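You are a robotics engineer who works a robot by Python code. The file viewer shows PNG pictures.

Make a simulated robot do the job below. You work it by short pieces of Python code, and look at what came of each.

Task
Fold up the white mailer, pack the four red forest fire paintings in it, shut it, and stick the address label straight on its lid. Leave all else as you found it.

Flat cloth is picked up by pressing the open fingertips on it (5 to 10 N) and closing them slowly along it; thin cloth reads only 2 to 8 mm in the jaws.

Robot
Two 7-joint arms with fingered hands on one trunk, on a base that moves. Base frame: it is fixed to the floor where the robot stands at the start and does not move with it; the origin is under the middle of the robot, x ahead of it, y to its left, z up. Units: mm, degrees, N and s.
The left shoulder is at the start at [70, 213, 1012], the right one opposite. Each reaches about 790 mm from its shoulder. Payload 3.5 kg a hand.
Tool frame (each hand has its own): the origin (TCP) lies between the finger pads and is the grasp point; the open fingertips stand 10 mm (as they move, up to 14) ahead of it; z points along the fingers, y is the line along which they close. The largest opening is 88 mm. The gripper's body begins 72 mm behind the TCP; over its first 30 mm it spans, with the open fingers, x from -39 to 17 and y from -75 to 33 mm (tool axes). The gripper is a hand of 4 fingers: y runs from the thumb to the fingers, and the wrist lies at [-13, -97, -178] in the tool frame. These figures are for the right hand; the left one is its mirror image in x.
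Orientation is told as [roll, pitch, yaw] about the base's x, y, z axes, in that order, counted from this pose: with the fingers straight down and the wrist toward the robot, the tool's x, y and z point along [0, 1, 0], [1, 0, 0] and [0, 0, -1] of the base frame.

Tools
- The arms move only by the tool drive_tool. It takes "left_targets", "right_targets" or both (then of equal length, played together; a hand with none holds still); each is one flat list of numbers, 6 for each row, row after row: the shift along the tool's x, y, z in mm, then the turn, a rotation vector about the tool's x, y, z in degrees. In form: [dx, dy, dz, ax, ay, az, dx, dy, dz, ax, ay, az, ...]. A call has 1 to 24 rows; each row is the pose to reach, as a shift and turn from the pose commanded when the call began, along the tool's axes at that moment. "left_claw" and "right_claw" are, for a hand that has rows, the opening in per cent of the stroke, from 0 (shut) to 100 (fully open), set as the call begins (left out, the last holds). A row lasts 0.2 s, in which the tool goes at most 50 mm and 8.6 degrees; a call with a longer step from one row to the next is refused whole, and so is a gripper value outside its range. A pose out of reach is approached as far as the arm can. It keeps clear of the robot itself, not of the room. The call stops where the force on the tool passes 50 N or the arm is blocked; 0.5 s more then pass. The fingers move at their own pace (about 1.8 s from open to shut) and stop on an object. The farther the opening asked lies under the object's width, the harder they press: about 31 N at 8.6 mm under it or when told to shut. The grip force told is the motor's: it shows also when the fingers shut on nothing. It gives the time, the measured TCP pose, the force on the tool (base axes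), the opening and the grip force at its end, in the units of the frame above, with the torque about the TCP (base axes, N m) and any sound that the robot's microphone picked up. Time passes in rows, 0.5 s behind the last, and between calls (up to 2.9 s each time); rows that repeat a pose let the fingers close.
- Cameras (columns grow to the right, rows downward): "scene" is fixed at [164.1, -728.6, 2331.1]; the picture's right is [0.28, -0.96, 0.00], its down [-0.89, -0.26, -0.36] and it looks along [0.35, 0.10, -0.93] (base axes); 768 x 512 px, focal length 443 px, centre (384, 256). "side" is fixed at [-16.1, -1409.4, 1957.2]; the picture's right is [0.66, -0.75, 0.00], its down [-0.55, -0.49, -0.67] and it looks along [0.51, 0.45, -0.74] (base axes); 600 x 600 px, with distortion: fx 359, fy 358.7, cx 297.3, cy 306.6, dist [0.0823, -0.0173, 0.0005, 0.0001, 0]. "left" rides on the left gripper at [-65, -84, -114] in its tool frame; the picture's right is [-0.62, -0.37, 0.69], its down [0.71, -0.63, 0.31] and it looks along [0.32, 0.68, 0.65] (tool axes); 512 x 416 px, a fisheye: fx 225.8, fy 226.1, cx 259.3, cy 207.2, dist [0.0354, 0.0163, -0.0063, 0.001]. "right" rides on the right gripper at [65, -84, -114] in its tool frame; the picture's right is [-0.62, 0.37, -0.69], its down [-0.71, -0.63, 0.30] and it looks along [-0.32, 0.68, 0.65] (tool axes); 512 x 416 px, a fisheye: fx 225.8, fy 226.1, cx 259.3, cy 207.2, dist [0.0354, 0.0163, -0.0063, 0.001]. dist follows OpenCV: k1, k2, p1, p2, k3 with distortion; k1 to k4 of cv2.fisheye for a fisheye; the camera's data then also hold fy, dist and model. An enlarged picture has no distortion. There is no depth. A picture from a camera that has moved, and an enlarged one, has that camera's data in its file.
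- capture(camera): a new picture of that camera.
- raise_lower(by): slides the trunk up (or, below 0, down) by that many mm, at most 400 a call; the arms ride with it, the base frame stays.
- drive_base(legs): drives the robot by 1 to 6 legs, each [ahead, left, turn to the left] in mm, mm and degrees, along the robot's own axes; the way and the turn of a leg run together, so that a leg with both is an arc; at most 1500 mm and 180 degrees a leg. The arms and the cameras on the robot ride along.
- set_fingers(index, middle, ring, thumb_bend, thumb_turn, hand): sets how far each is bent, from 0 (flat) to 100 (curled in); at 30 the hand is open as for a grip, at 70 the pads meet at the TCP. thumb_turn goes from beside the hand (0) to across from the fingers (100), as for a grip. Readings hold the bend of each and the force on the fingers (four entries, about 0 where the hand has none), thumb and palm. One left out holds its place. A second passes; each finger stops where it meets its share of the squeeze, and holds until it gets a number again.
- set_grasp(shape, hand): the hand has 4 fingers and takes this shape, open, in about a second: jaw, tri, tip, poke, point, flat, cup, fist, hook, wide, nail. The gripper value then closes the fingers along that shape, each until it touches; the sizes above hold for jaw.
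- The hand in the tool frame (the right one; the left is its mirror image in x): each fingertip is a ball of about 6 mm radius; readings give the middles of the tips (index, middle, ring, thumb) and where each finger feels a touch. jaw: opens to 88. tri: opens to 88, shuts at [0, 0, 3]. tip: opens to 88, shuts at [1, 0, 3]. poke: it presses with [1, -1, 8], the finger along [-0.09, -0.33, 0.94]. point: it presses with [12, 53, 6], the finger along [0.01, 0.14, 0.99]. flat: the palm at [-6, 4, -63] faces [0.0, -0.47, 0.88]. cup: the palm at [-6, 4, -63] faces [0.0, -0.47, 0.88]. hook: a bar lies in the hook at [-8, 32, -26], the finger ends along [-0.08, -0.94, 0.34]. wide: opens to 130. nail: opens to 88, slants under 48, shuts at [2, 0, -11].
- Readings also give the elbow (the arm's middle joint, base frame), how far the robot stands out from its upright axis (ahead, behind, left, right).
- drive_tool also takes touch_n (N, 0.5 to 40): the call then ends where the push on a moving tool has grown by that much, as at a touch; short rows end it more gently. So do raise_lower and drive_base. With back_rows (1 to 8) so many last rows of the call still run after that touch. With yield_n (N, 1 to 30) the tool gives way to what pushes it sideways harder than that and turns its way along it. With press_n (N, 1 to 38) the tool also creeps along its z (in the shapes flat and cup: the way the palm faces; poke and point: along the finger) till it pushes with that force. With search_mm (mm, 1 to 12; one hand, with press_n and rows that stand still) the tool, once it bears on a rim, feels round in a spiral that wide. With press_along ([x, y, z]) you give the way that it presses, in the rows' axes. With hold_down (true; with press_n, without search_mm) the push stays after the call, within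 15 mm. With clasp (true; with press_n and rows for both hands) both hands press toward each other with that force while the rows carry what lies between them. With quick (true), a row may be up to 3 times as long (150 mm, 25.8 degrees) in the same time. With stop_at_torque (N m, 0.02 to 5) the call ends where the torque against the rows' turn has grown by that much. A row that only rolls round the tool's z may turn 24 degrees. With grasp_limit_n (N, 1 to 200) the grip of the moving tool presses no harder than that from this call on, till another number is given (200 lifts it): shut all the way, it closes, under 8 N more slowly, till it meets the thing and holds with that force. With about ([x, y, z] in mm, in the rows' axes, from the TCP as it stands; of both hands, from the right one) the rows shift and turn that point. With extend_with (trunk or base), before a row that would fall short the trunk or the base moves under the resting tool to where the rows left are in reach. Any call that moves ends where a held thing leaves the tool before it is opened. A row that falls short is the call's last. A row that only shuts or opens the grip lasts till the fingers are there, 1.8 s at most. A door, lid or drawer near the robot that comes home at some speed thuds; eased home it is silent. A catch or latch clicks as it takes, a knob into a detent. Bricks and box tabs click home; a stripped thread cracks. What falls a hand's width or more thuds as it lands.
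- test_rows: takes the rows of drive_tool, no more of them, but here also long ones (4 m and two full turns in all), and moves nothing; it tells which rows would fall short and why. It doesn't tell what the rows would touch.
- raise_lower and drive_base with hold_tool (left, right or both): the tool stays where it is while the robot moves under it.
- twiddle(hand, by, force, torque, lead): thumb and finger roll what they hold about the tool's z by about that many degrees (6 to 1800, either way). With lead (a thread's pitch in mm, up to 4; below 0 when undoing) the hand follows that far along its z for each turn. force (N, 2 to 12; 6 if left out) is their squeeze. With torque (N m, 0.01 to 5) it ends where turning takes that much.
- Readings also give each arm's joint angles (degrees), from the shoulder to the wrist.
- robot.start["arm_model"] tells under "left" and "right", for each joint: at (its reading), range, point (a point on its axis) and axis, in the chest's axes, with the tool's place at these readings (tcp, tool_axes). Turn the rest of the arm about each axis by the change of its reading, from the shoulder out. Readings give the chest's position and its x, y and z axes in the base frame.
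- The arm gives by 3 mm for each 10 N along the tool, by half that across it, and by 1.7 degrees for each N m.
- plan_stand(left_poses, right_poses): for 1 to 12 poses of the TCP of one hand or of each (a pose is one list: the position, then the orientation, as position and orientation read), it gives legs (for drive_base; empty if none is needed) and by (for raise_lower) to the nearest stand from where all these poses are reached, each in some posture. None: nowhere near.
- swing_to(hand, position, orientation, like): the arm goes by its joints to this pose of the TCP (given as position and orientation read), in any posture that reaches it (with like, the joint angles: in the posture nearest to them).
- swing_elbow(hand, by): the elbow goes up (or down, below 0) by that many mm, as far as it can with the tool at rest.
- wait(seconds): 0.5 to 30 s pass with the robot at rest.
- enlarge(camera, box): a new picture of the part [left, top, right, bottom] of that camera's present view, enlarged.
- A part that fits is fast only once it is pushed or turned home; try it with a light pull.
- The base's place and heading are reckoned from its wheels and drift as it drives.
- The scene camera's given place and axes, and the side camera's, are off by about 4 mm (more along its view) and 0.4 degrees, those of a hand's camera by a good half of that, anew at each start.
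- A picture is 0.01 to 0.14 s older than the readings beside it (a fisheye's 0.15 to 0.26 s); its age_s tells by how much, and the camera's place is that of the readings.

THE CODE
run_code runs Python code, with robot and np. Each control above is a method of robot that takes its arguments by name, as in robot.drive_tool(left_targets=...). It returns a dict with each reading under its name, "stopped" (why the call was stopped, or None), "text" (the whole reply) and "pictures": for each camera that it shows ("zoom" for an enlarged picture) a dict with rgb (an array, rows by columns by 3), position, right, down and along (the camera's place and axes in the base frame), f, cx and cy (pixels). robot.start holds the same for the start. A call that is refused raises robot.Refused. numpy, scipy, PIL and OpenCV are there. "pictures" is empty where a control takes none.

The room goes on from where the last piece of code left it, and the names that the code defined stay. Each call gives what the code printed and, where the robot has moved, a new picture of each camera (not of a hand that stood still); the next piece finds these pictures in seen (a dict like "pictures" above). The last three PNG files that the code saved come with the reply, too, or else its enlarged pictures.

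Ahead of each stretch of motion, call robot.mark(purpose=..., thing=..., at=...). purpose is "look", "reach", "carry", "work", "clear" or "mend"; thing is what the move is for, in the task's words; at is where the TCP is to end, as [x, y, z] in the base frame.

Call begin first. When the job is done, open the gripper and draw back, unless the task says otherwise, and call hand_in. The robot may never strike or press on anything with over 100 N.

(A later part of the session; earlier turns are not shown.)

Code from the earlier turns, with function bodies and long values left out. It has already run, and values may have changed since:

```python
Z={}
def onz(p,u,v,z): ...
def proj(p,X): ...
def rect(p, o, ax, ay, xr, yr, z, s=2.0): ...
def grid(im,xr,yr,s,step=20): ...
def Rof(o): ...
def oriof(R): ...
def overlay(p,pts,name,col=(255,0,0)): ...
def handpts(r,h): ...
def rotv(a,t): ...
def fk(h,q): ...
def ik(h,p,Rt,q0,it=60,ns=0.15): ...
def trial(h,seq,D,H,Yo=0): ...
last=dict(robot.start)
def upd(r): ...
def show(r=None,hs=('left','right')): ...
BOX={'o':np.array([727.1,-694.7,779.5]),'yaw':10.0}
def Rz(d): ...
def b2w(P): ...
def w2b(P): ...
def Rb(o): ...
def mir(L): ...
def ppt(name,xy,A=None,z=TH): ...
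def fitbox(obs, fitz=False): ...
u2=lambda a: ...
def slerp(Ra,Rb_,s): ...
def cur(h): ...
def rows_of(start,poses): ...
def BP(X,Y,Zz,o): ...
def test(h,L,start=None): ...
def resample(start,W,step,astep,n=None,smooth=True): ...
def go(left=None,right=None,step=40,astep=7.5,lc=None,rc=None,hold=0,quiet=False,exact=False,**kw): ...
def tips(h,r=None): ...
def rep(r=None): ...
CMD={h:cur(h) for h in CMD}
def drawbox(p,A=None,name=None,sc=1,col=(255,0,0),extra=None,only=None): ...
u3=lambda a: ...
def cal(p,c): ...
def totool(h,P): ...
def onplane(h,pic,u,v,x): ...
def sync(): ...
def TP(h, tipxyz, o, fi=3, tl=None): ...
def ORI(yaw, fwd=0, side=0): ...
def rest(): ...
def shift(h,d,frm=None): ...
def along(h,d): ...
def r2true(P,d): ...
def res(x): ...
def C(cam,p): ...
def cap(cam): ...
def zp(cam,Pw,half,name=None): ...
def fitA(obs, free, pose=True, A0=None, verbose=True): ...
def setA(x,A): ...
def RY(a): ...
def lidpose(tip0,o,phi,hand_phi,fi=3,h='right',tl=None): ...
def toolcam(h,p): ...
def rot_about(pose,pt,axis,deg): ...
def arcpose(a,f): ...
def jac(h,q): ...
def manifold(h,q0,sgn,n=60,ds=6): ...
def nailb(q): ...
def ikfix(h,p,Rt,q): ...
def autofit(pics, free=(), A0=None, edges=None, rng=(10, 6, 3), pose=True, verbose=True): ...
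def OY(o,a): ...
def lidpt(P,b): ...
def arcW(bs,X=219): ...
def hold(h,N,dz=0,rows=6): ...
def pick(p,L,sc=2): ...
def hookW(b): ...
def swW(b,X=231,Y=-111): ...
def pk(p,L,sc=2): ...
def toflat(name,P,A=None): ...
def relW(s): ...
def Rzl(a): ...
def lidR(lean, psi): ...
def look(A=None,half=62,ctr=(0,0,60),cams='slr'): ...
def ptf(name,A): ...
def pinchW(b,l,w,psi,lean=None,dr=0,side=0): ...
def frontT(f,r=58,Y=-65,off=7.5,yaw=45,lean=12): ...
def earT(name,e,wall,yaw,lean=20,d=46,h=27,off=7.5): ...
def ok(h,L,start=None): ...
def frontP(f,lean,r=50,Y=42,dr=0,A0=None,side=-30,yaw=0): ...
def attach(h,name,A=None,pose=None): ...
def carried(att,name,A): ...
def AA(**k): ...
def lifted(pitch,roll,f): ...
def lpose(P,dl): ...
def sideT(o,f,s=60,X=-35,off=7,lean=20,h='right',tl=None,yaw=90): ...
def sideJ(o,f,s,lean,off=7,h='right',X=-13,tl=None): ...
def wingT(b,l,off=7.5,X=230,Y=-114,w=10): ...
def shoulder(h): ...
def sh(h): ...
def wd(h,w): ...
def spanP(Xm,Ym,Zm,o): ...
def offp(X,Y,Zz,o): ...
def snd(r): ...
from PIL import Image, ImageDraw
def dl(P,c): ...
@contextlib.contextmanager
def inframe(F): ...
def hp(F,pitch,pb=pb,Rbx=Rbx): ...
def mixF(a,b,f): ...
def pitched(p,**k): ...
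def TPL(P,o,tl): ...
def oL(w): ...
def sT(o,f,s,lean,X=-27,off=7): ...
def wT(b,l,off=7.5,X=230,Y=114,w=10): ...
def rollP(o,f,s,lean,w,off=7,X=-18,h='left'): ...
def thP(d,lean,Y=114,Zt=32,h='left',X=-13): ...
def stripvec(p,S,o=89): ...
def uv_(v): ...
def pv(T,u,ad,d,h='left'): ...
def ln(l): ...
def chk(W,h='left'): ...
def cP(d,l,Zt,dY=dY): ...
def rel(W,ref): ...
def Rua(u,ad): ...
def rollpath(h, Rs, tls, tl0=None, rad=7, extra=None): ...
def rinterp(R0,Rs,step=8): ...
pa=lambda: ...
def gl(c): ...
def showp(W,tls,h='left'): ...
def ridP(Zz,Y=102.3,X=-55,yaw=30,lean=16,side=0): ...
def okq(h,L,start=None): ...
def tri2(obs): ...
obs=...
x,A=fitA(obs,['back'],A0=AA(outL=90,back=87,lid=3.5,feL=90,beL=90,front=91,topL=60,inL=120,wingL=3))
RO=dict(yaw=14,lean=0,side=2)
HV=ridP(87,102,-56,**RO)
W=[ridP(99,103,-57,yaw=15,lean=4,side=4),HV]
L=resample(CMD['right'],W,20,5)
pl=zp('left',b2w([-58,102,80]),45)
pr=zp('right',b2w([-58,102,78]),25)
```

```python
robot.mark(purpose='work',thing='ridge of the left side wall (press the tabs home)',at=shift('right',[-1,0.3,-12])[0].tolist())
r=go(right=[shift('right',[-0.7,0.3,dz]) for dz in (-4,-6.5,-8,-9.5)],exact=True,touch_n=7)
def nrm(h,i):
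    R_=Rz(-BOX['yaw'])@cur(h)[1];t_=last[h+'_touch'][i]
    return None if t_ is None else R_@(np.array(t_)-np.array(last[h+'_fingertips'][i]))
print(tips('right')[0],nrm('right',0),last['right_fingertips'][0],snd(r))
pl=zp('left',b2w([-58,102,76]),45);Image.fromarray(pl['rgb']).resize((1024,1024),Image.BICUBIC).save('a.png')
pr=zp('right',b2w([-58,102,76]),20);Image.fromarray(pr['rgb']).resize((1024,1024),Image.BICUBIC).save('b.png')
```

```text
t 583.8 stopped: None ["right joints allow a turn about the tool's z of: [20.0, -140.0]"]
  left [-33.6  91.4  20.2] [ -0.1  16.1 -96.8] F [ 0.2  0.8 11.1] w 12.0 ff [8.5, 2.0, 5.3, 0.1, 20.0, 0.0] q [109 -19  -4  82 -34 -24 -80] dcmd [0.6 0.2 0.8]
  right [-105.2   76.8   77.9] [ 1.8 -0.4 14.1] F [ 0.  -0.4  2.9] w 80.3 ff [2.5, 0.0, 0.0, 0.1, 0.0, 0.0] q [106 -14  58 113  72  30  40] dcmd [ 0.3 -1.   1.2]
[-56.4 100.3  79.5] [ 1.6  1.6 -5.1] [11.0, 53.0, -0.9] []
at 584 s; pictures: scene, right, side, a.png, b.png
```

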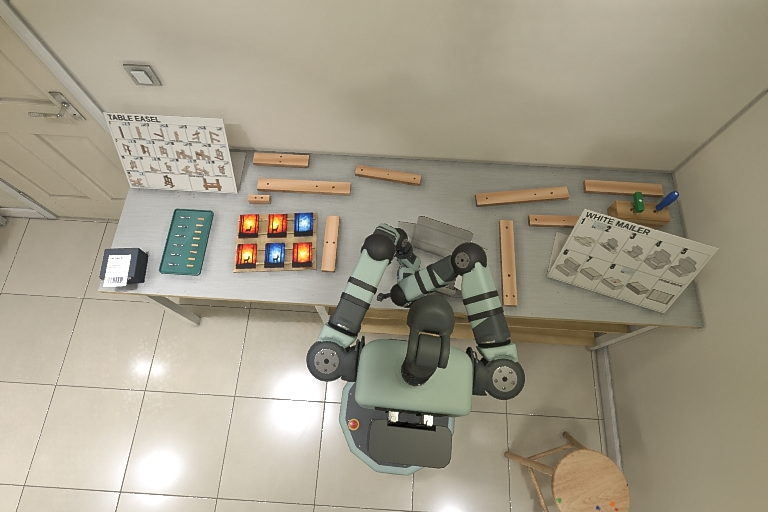

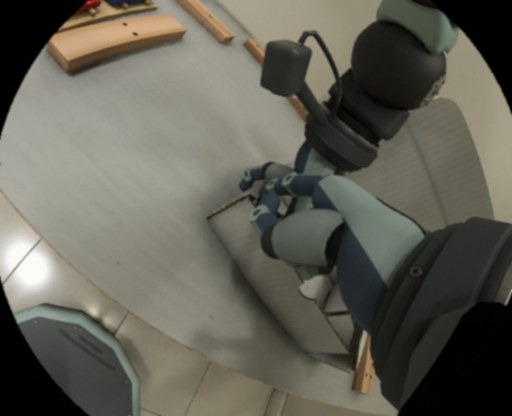

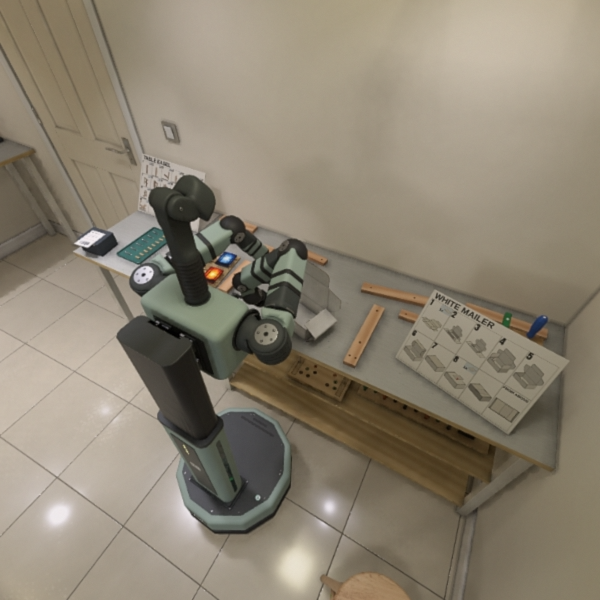

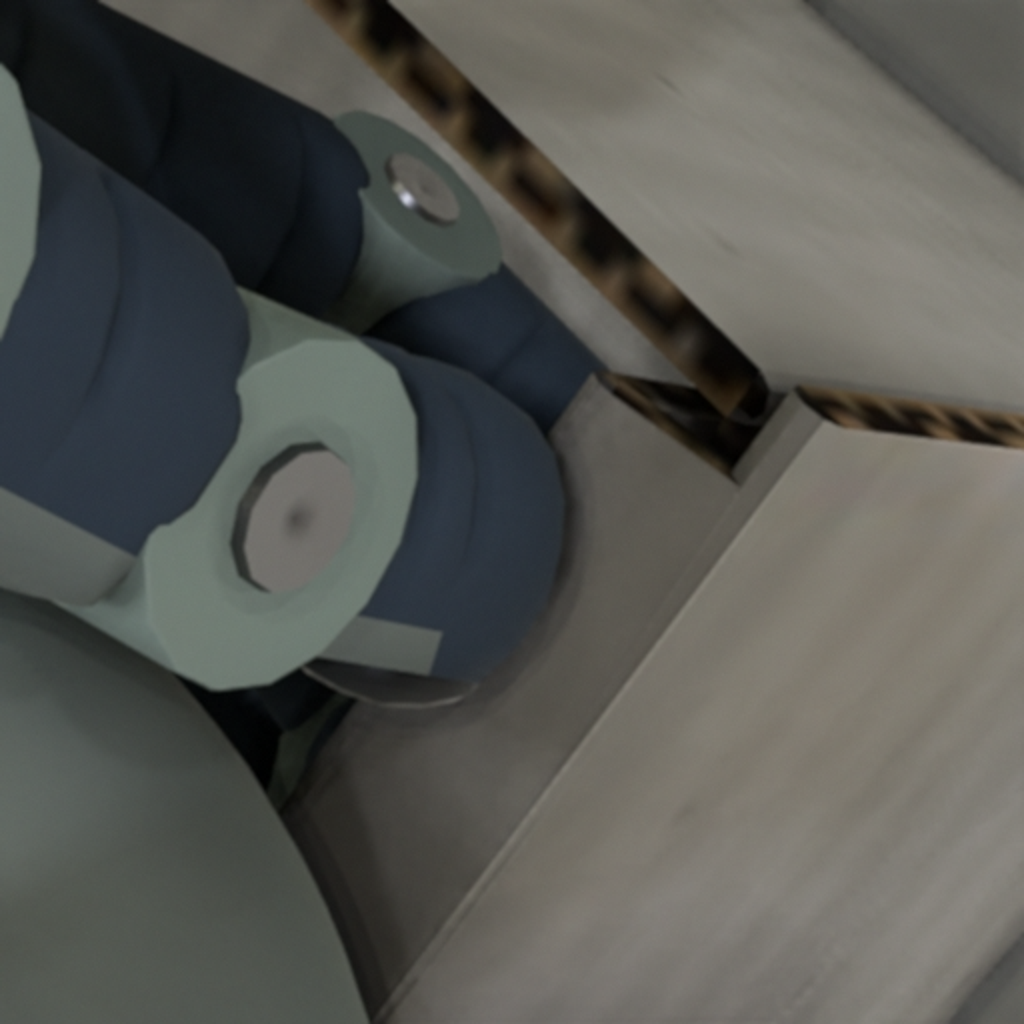

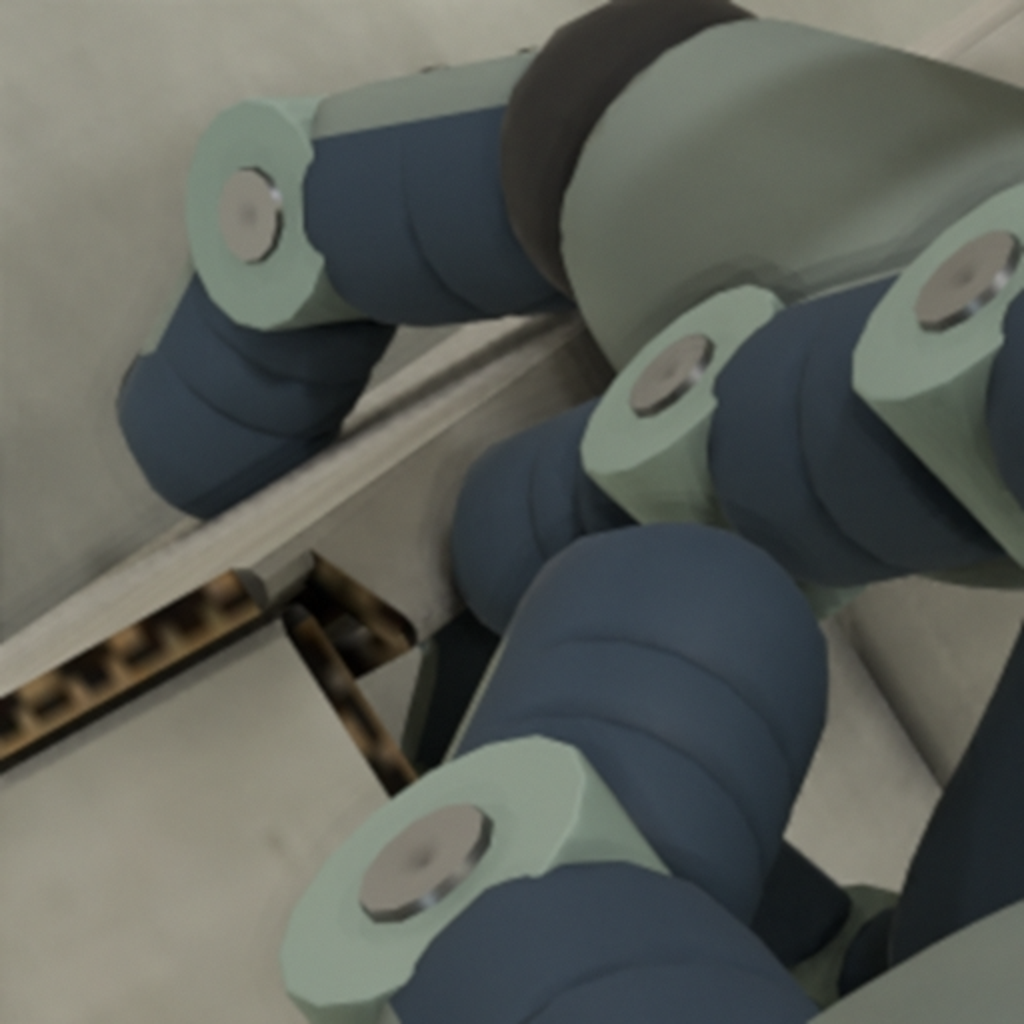

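```python
r=go(right=[shift('right',[0,dy,dz]) for dy,dz in ((0.3,-1.5),(0.5,-3),(0.6,-4.5),(0.6,-6),(0.6,-6))],exact=True)
print(tips('right')[0],nrm('right',0),last['right_fingertips'][0],last['right_bend'],snd(r))
pl=zp('left',b2w([-58,102,76]),45);Image.fromarray(pl['rgb']).resize((1024,1024),Image.BICUBIC).save('a.png')
pr=zp('right',b2w([-58,102,76]),20);Image.fromarray(pr['rgb']).resize((1024,1024),Image.BICUBIC).save('b.png')
```

```text
t 585.0 stopped: None ["right joints allow a turn about the tool's z of: [20.0, -140.0]"]
  left [-33.5  91.4  20.1] [  0.1  16.1 -96.9] F [1.5 0.4 9.8] w 12.0 ff [7.6, 2.3, 5.2, 0.1, 20.1, 0.0] q [109 -19  -4  81 -34 -24 -80] dcmd [0.7 0.2 0.7]
  right [-105.6   75.9   75.4] [ 2.2 -1.8 14. ] F [-4.3 -5.  15.3] w 0.2 ff [15.6, 0.0, 0.0, 0.0, 0.1, 0.0] q [106 -16  57 113  73  32  42] dcmd [-0.2 -2.5  4.7]
[-56.6  99.4  77.4] [ 4.8  1.2 -3.3] [11.0, 53.3, 0.1] [28.0, 100.0, 100.0, 98.0, 87.0] []
at 585 s; pictures: scene, right, side, a.png, b.png
```

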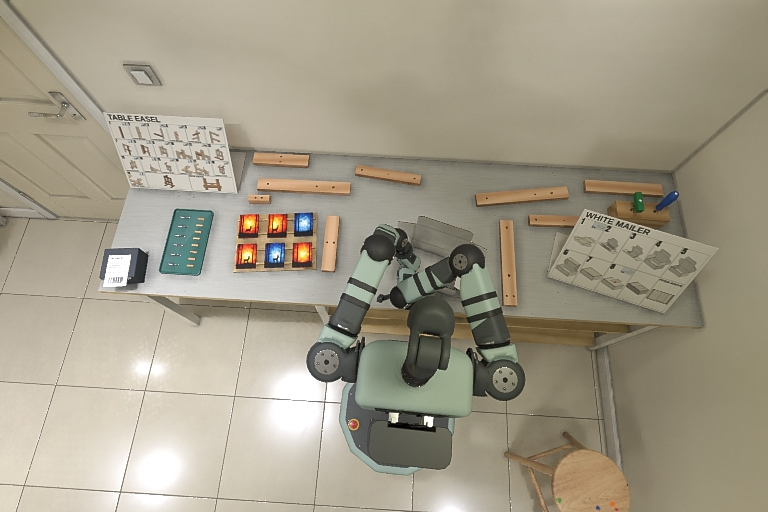

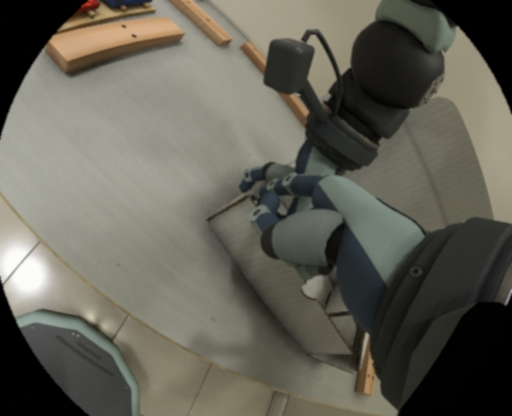

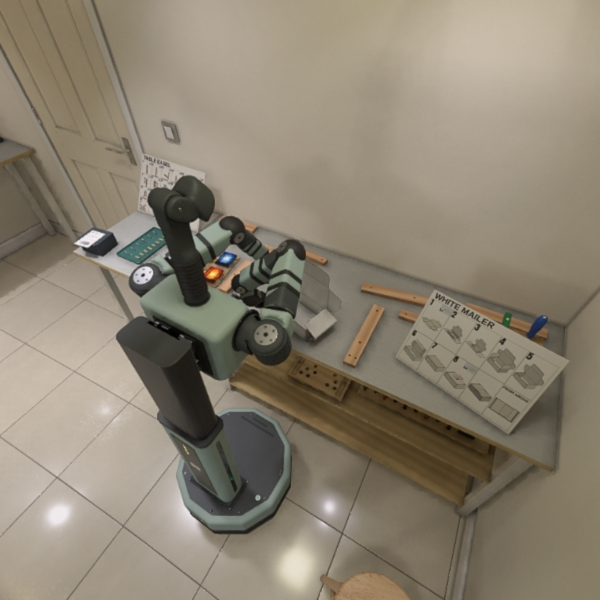

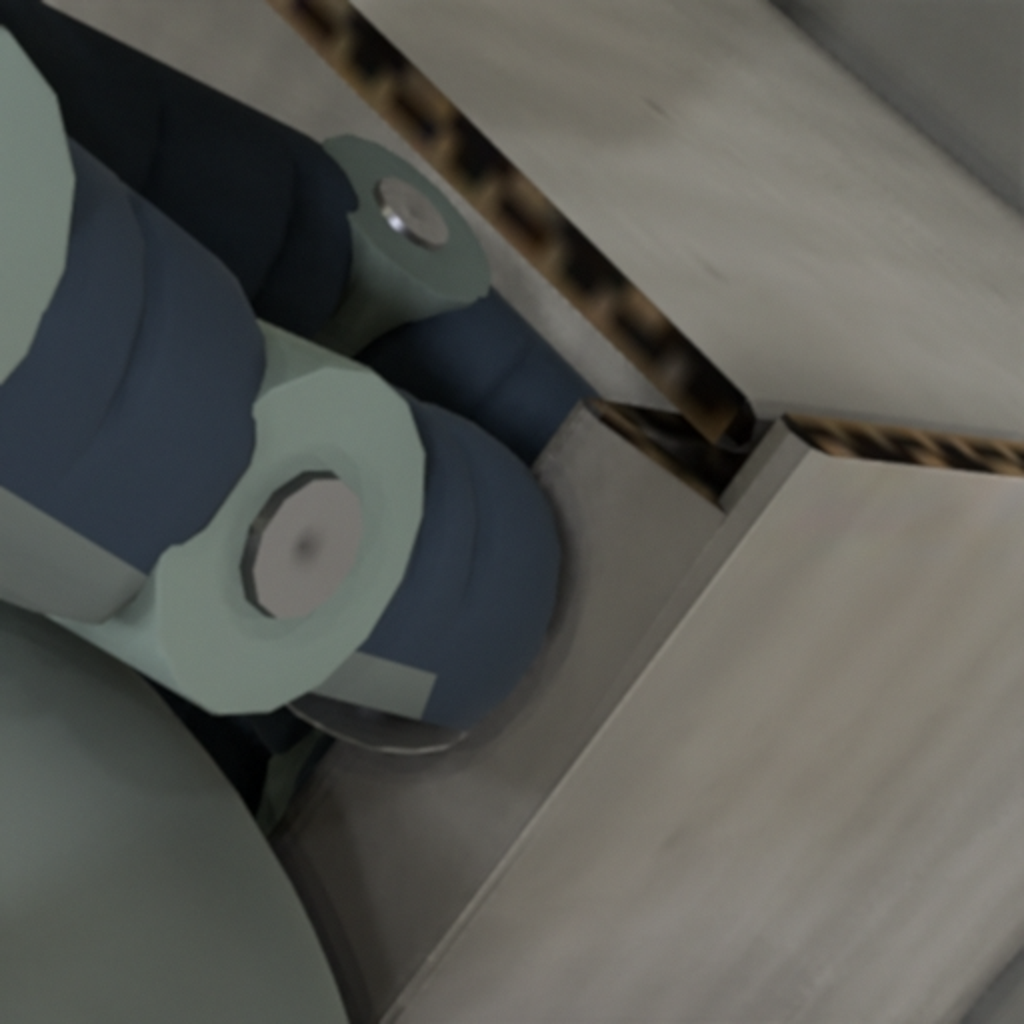

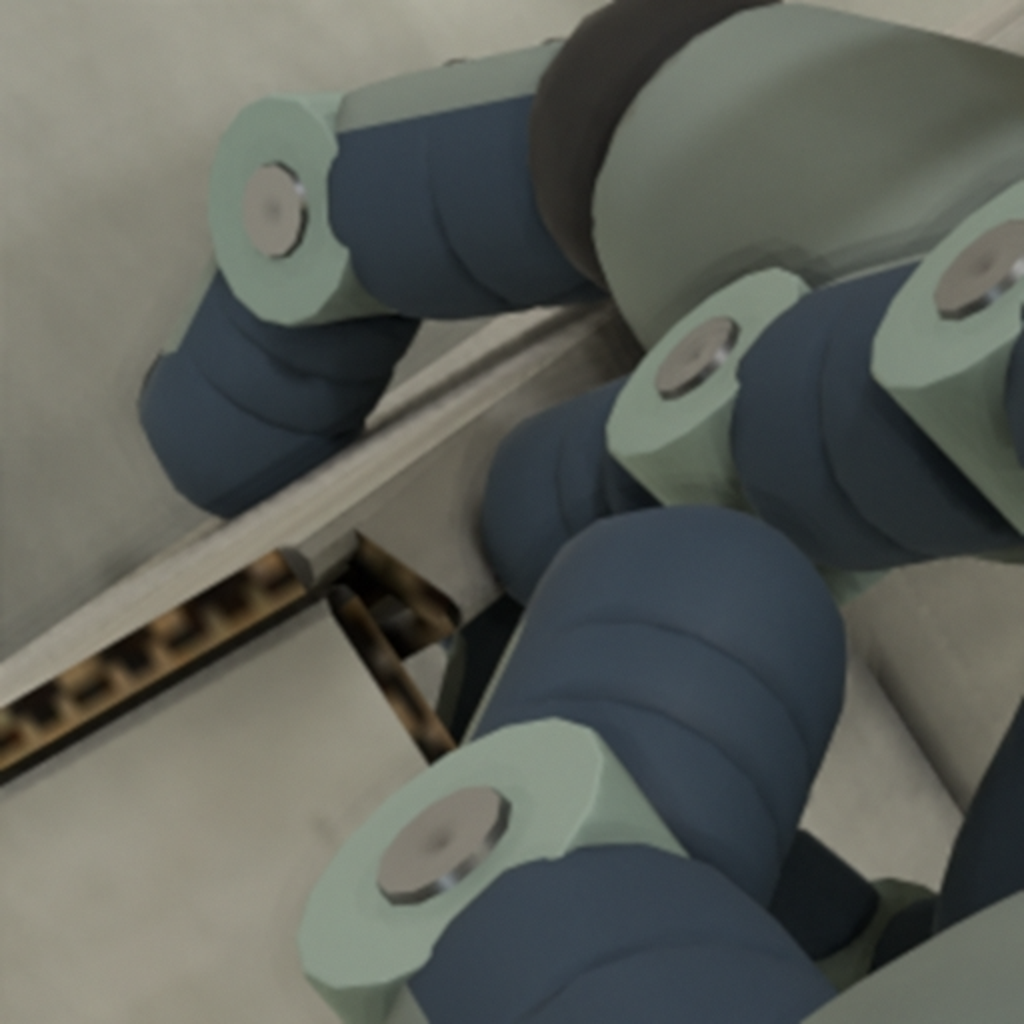

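```python
r=go(right=[shift('right',[0,dy,dz]) for dy,dz in ((0,-1.5),(0,-3),(-0.2,-4.5),(-0.3,-6),(-0.3,-7),(-0.3,-7))],exact=True)
print(tips('right')[0],nrm('right',0),last['right_fingertips'][0],last['right_bend'],snd(r))
pl=zp('left',b2w([-58,102,76]),45);Image.fromarray(pl['rgb']).resize((1024,1024),Image.BICUBIC).save('a.png')
pr=zp('right',b2w([-58,102,76]),20);Image.fromarray(pr['rgb']).resize((1024,1024),Image.BICUBIC).save('b.png')
```

```text
t 586.7 stopped: None ["right joints allow a turn about the tool's z of: [30.0, -140.0]"]
  left [-33.5  91.5  19.8] [  0.1  16.1 -96.9] F [1.7 0.8 8.4] w 12.4 ff [6.3, 3.3, 5.7, 0.0, 21.8, 0.1] q [108 -19  -4  81 -34 -24 -80] dcmd [0.7 0.3 0.4]
  right [-104.6   77.4   72.5] [ 2.5 -3.  14. ] F [-4.8 -5.2 22.1] w 80.5 ff [23.1, 0.0, 0.1, 0.0, 0.1, 0.0] q [105 -16  56 113  73  33  43] dcmd [ 0.8 -0.7  8.8]
[-55.3 102.3  77.9] [ 3.8  0.  -4.6] [12.3, 54.1, -2.0] [28.0, 100.0, 100.0, 98.0, 87.0] []
at 587 s; pictures: scene, right, side, a.png, b.png
```

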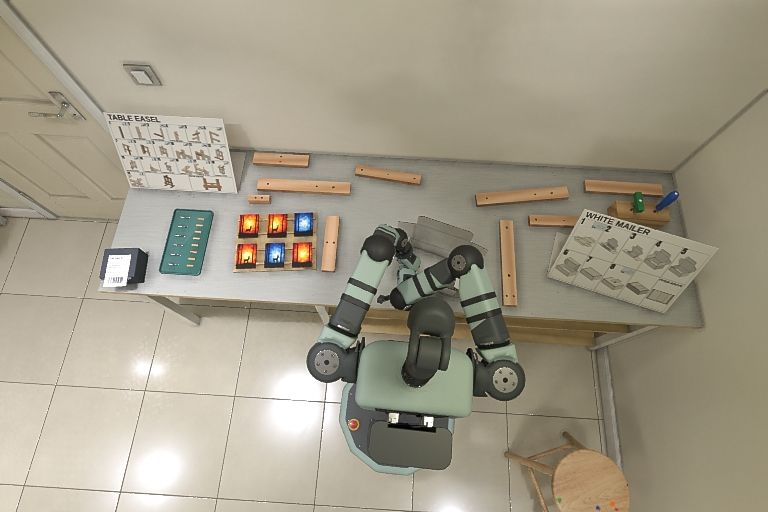

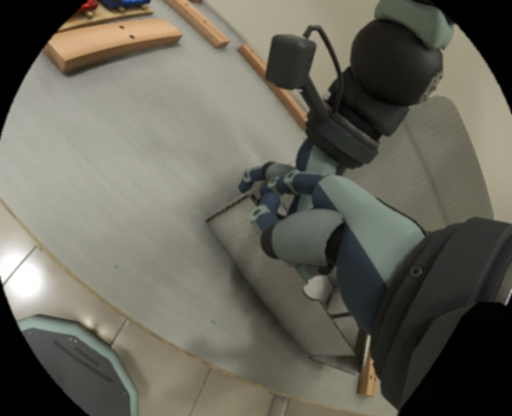

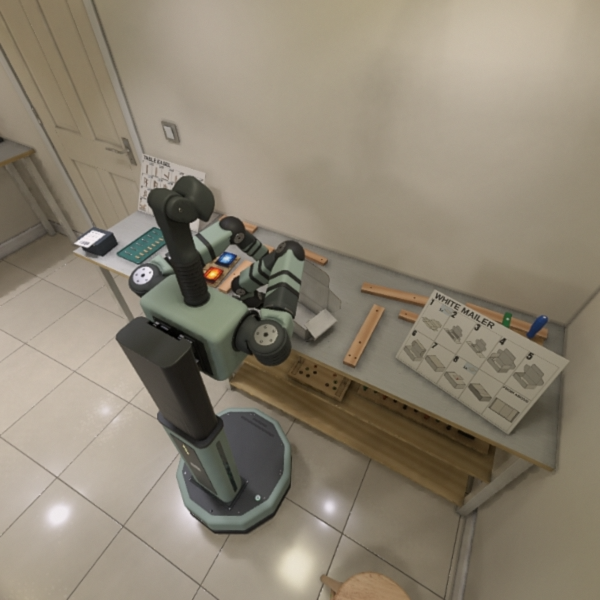

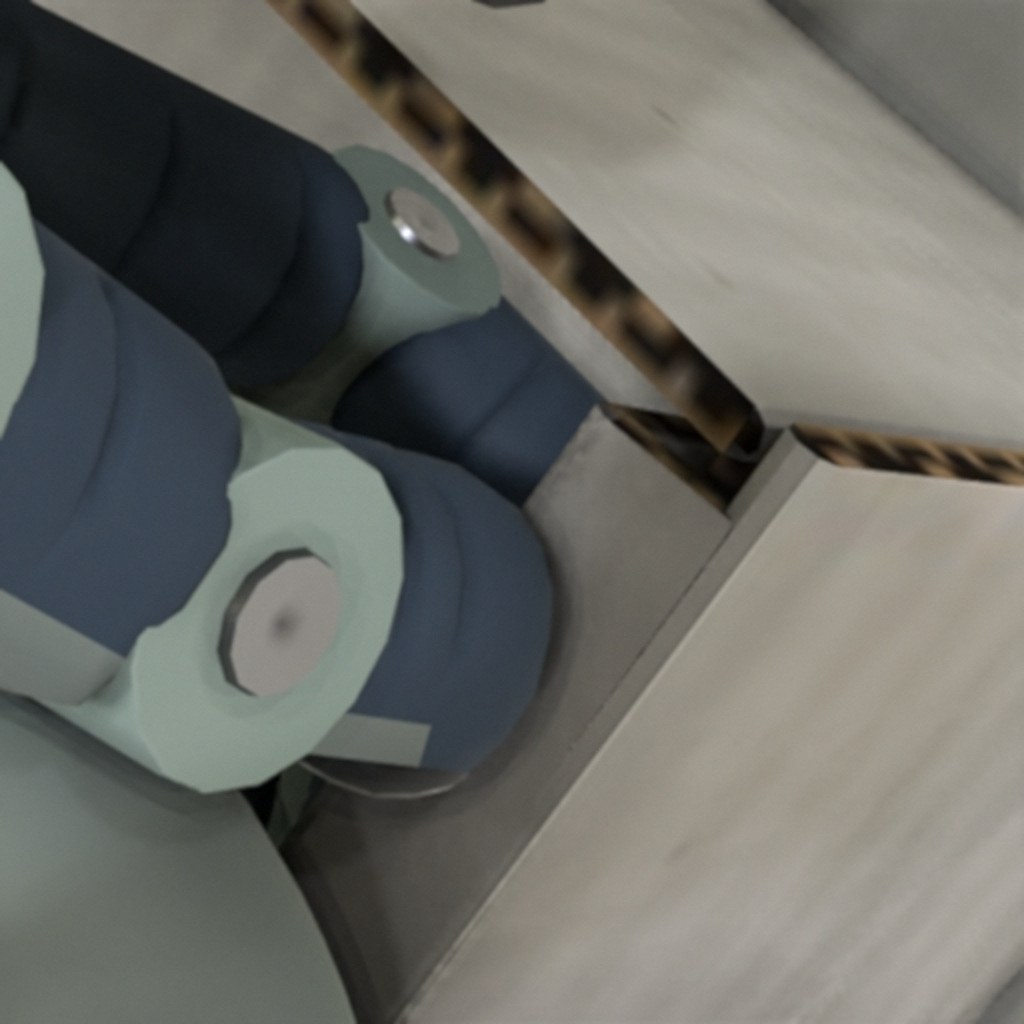

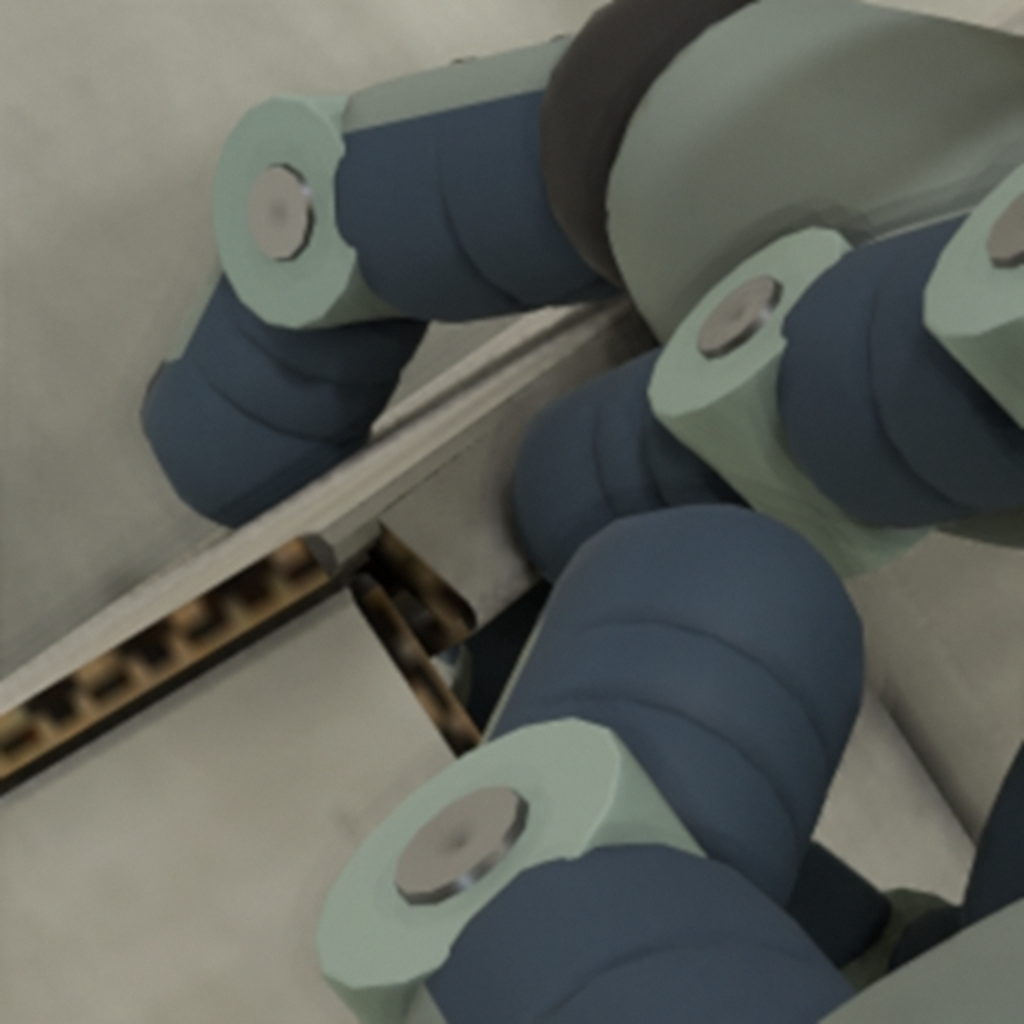

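```python
S_=((-1.5,-1),(-3,-2.5),(-4.5,-4.5),(-5.5,-7),(-6.5,-9),(-7,-11),(-7,-11))
r=go(right=[shift('right',[-0.15*abs(dz),dy,dz]) for dy,dz in S_],left=[shift('left',[0,0,0.25*dz]) for dy,dz in S_],exact=True)
print(tips('right')[0],nrm('right',0),last['right_fingertips'][0],last['right_bend'],snd(r))
pl=zp('left',b2w([-58,102,76]),45);Image.fromarray(pl['rgb']).resize((1024,1024),Image.BICUBIC).save('a.png')
pr=zp('right',b2w([-58,102,76]),20);Image.fromarray(pr['rgb']).resize((1024,1024),Image.BICUBIC).save('b.png')
```

```text
t 588.7 stopped: None ["left joints allow a turn about the tool's z of: [50.0, -60.0]", "right joints allow a turn about the tool's z of: [30.0, -140.0]", 'heard: click, click']
  left [-33.8  92.5  20. ] [  0.4  16.1 -96.4] F [ 3.9  3.  11.3] w 14.5 ff [9.6, 0.0, 6.2, 0.0, 25.8, 0.0] q [109 -13   6  82 -22 -27 -87] dcmd [0.4 1.3 3.4]
  right [-106.3   73.    68.2] [ 3.1 -4.6 14.5] F [-7.4 -3.1 34.5] w 0.0 ff [34.1, 0.0, 0.0, 0.0, 0.1, 0.0] q [104 -17  54 114  74  36  46] dcmd [ 0.8  1.9 15.5]
[-53.6  99.7  75.8] [ 2.8  1.5 -3. ] [12.8, 58.1, -2.2] [24.0, 100.0, 100.0, 98.0, 87.0] ['heard: click, click']
at 589 s; pictures: scene, right, side, a.png, b.png
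```

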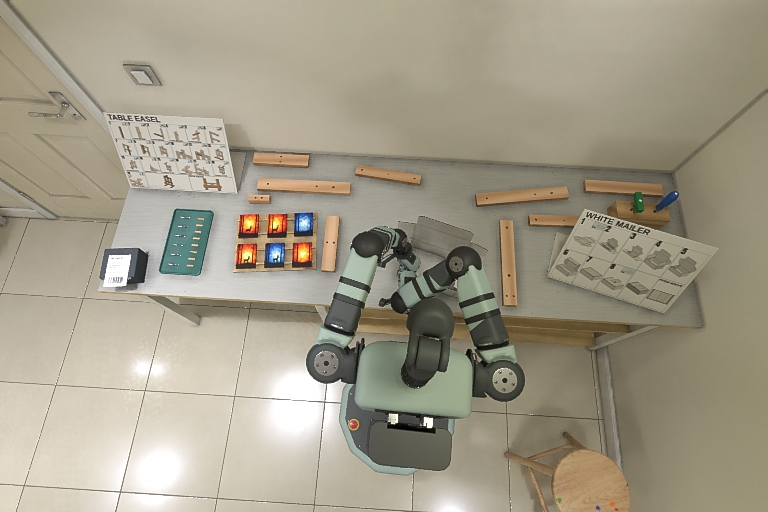

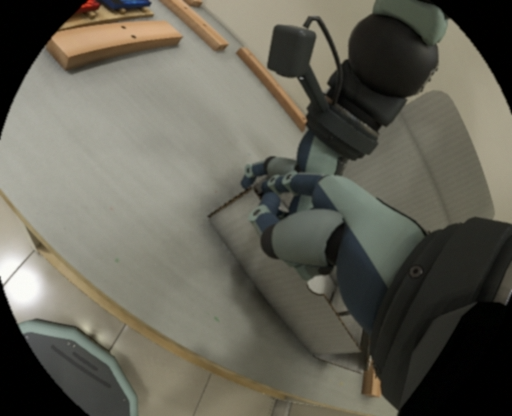

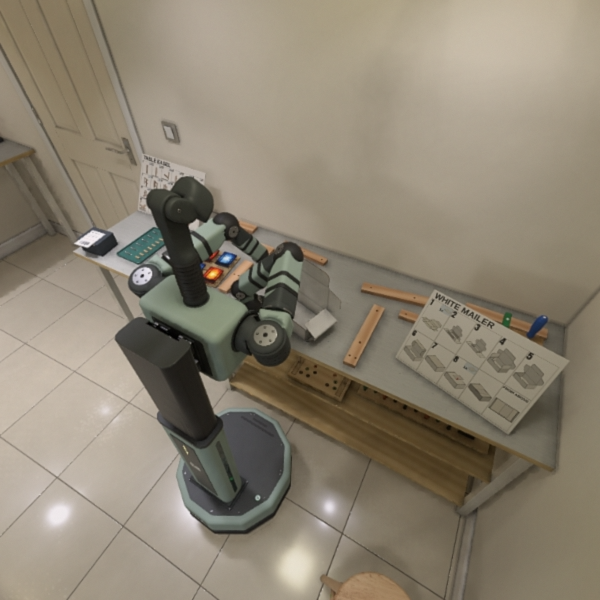

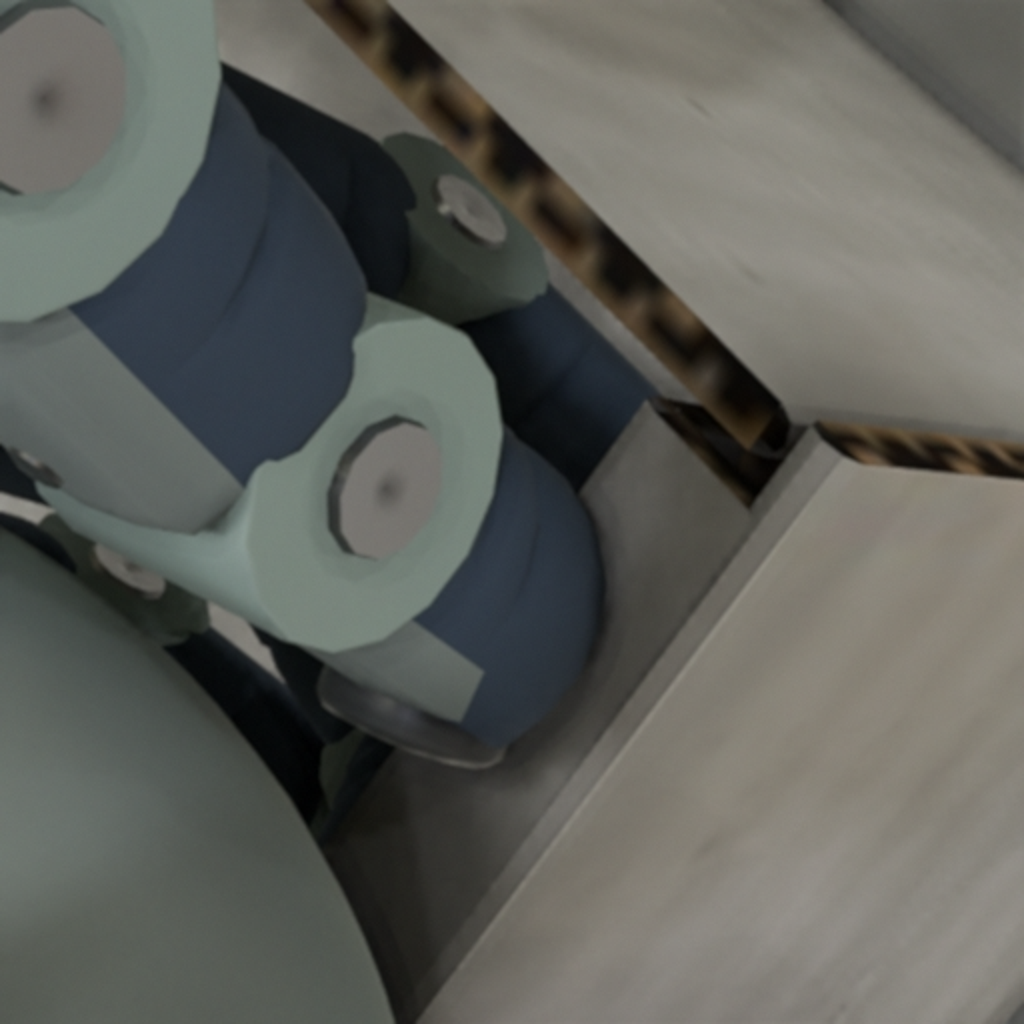

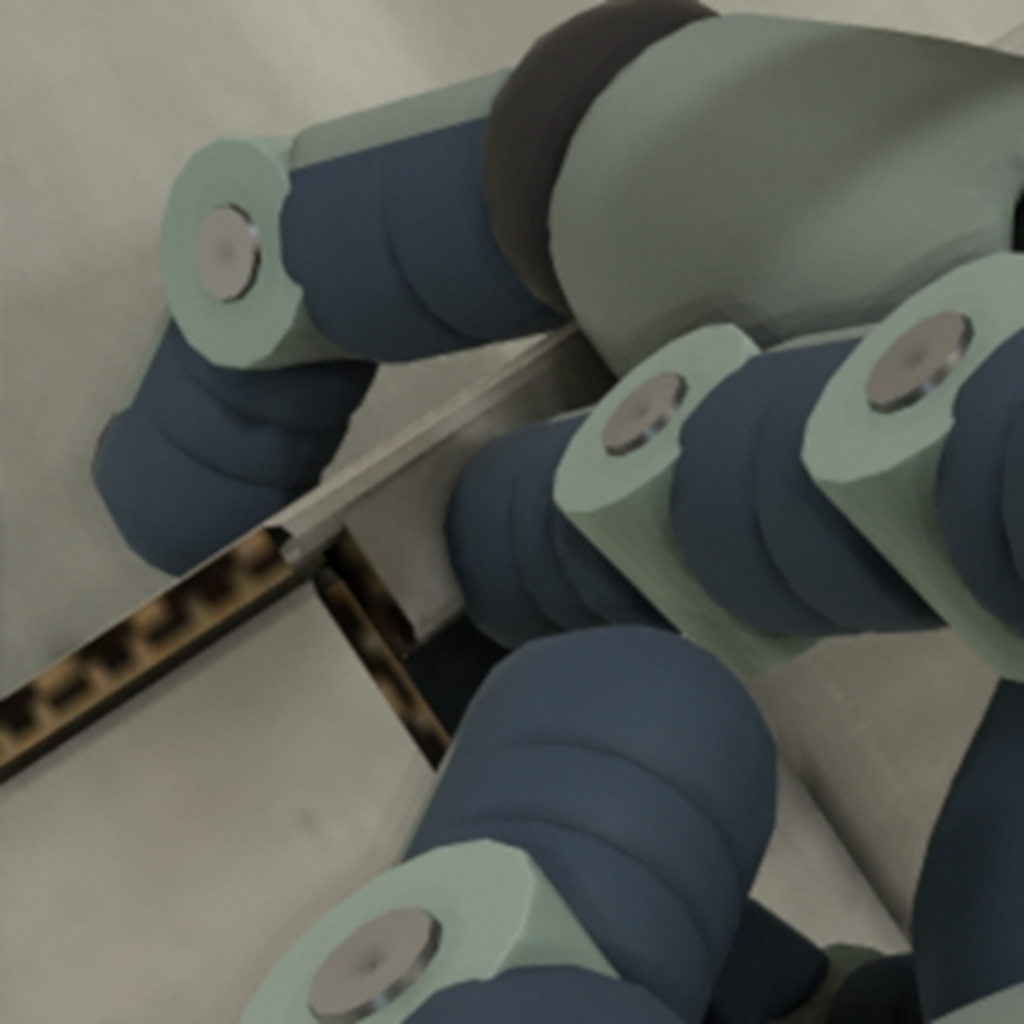

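```python
W=[shift('right',[0.5,3,8]),shift('right',[1,6,17]),shift('right',[0,6,28]),shift('right',[-6,0,42])]
robot.mark(purpose='clear',thing='ridge of the left side wall',at=W[-1][0].tolist())
r=go(right=W,exact=True);print(tips('right')[0],last['right_fingertips'][0],snd(r))
assert last['right_finger forces'][0]<1
r=go(left=[shift('left',[0,dy,dz]) for dy,dz in ((1,2),(3,4),(5,6),(6,8))],exact=True,lc=50);rest();print(tips('left'),last['left_fingertips'],snd(r))
look(AA(outL=90,topL=90,inL=90),50,(10,20,60),cams='slr')
```

```text
t 590.4 stopped: None ["right joints allow a turn about the tool's z of: [20.0, -150.0]"]
  left [-33.8  92.5  19.7] [ -0.2  16.2 -96.5] F [-0.6  2.8 14.8] w 14.9 ff [11.4, 0.1, 7.3, 0.0, 28.2, 0.0] q [109 -13   6  83 -21 -26 -87] dcmd [0.4 1.3 3.1]
  right [-113.4   70.3   94.5] [ 1.8  0.  13.9] F [ 0.2  0.4 -0.2] w 80.6 ff [0.0, 0.0, 0.0, 0.1, 0.0, 0.1] q [111 -15  59 118  72  27  44] dcmd [-0.3 -0.8 -0.2]
[-66.   93.6  95. ] [11.3, 51.6, -0.1] []
t 591.7 stopped: None ["left joints allow a turn about the tool's z of: [60.0, -40.0]"]
  left [-34.6  98.7  21.8] [ -0.4  16.5 -97. ] F [-0.4 -0.4  0.2] w 47.4 ff [0.0, 0.0, 0.1, 0.0, 0.1, 0.0] q [110 -12   6  84 -22 -27 -88] dcmd [-0.4  1.5 -2.8]
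  right [-113.6   68.4   94.4] [ 1.8  0.  13.9] F [ 0.5 -0.2 -0.5] w 80.6 ff [0.0, 0.0, 0.0, 0.0, 0.0, 0.1] q [111 -15  59 118  73  27  44] dcmd [-0.5 -2.7 -0.3]
[[-42.1  79.   13.8]
 [-27.4  79.3  16.2]
 [-13.9  81.7  18.4]
 [-26.2 131.9  29.6]] [[-5.5, 22.3, 1.2], [9.0, 19.6, -0.6], [22.2, 15.1, -1.6], [3.8, -34.3, 1.4]] []
at 592 s; pictures: scene, right, left, side, s.png, l.png, r.png
```

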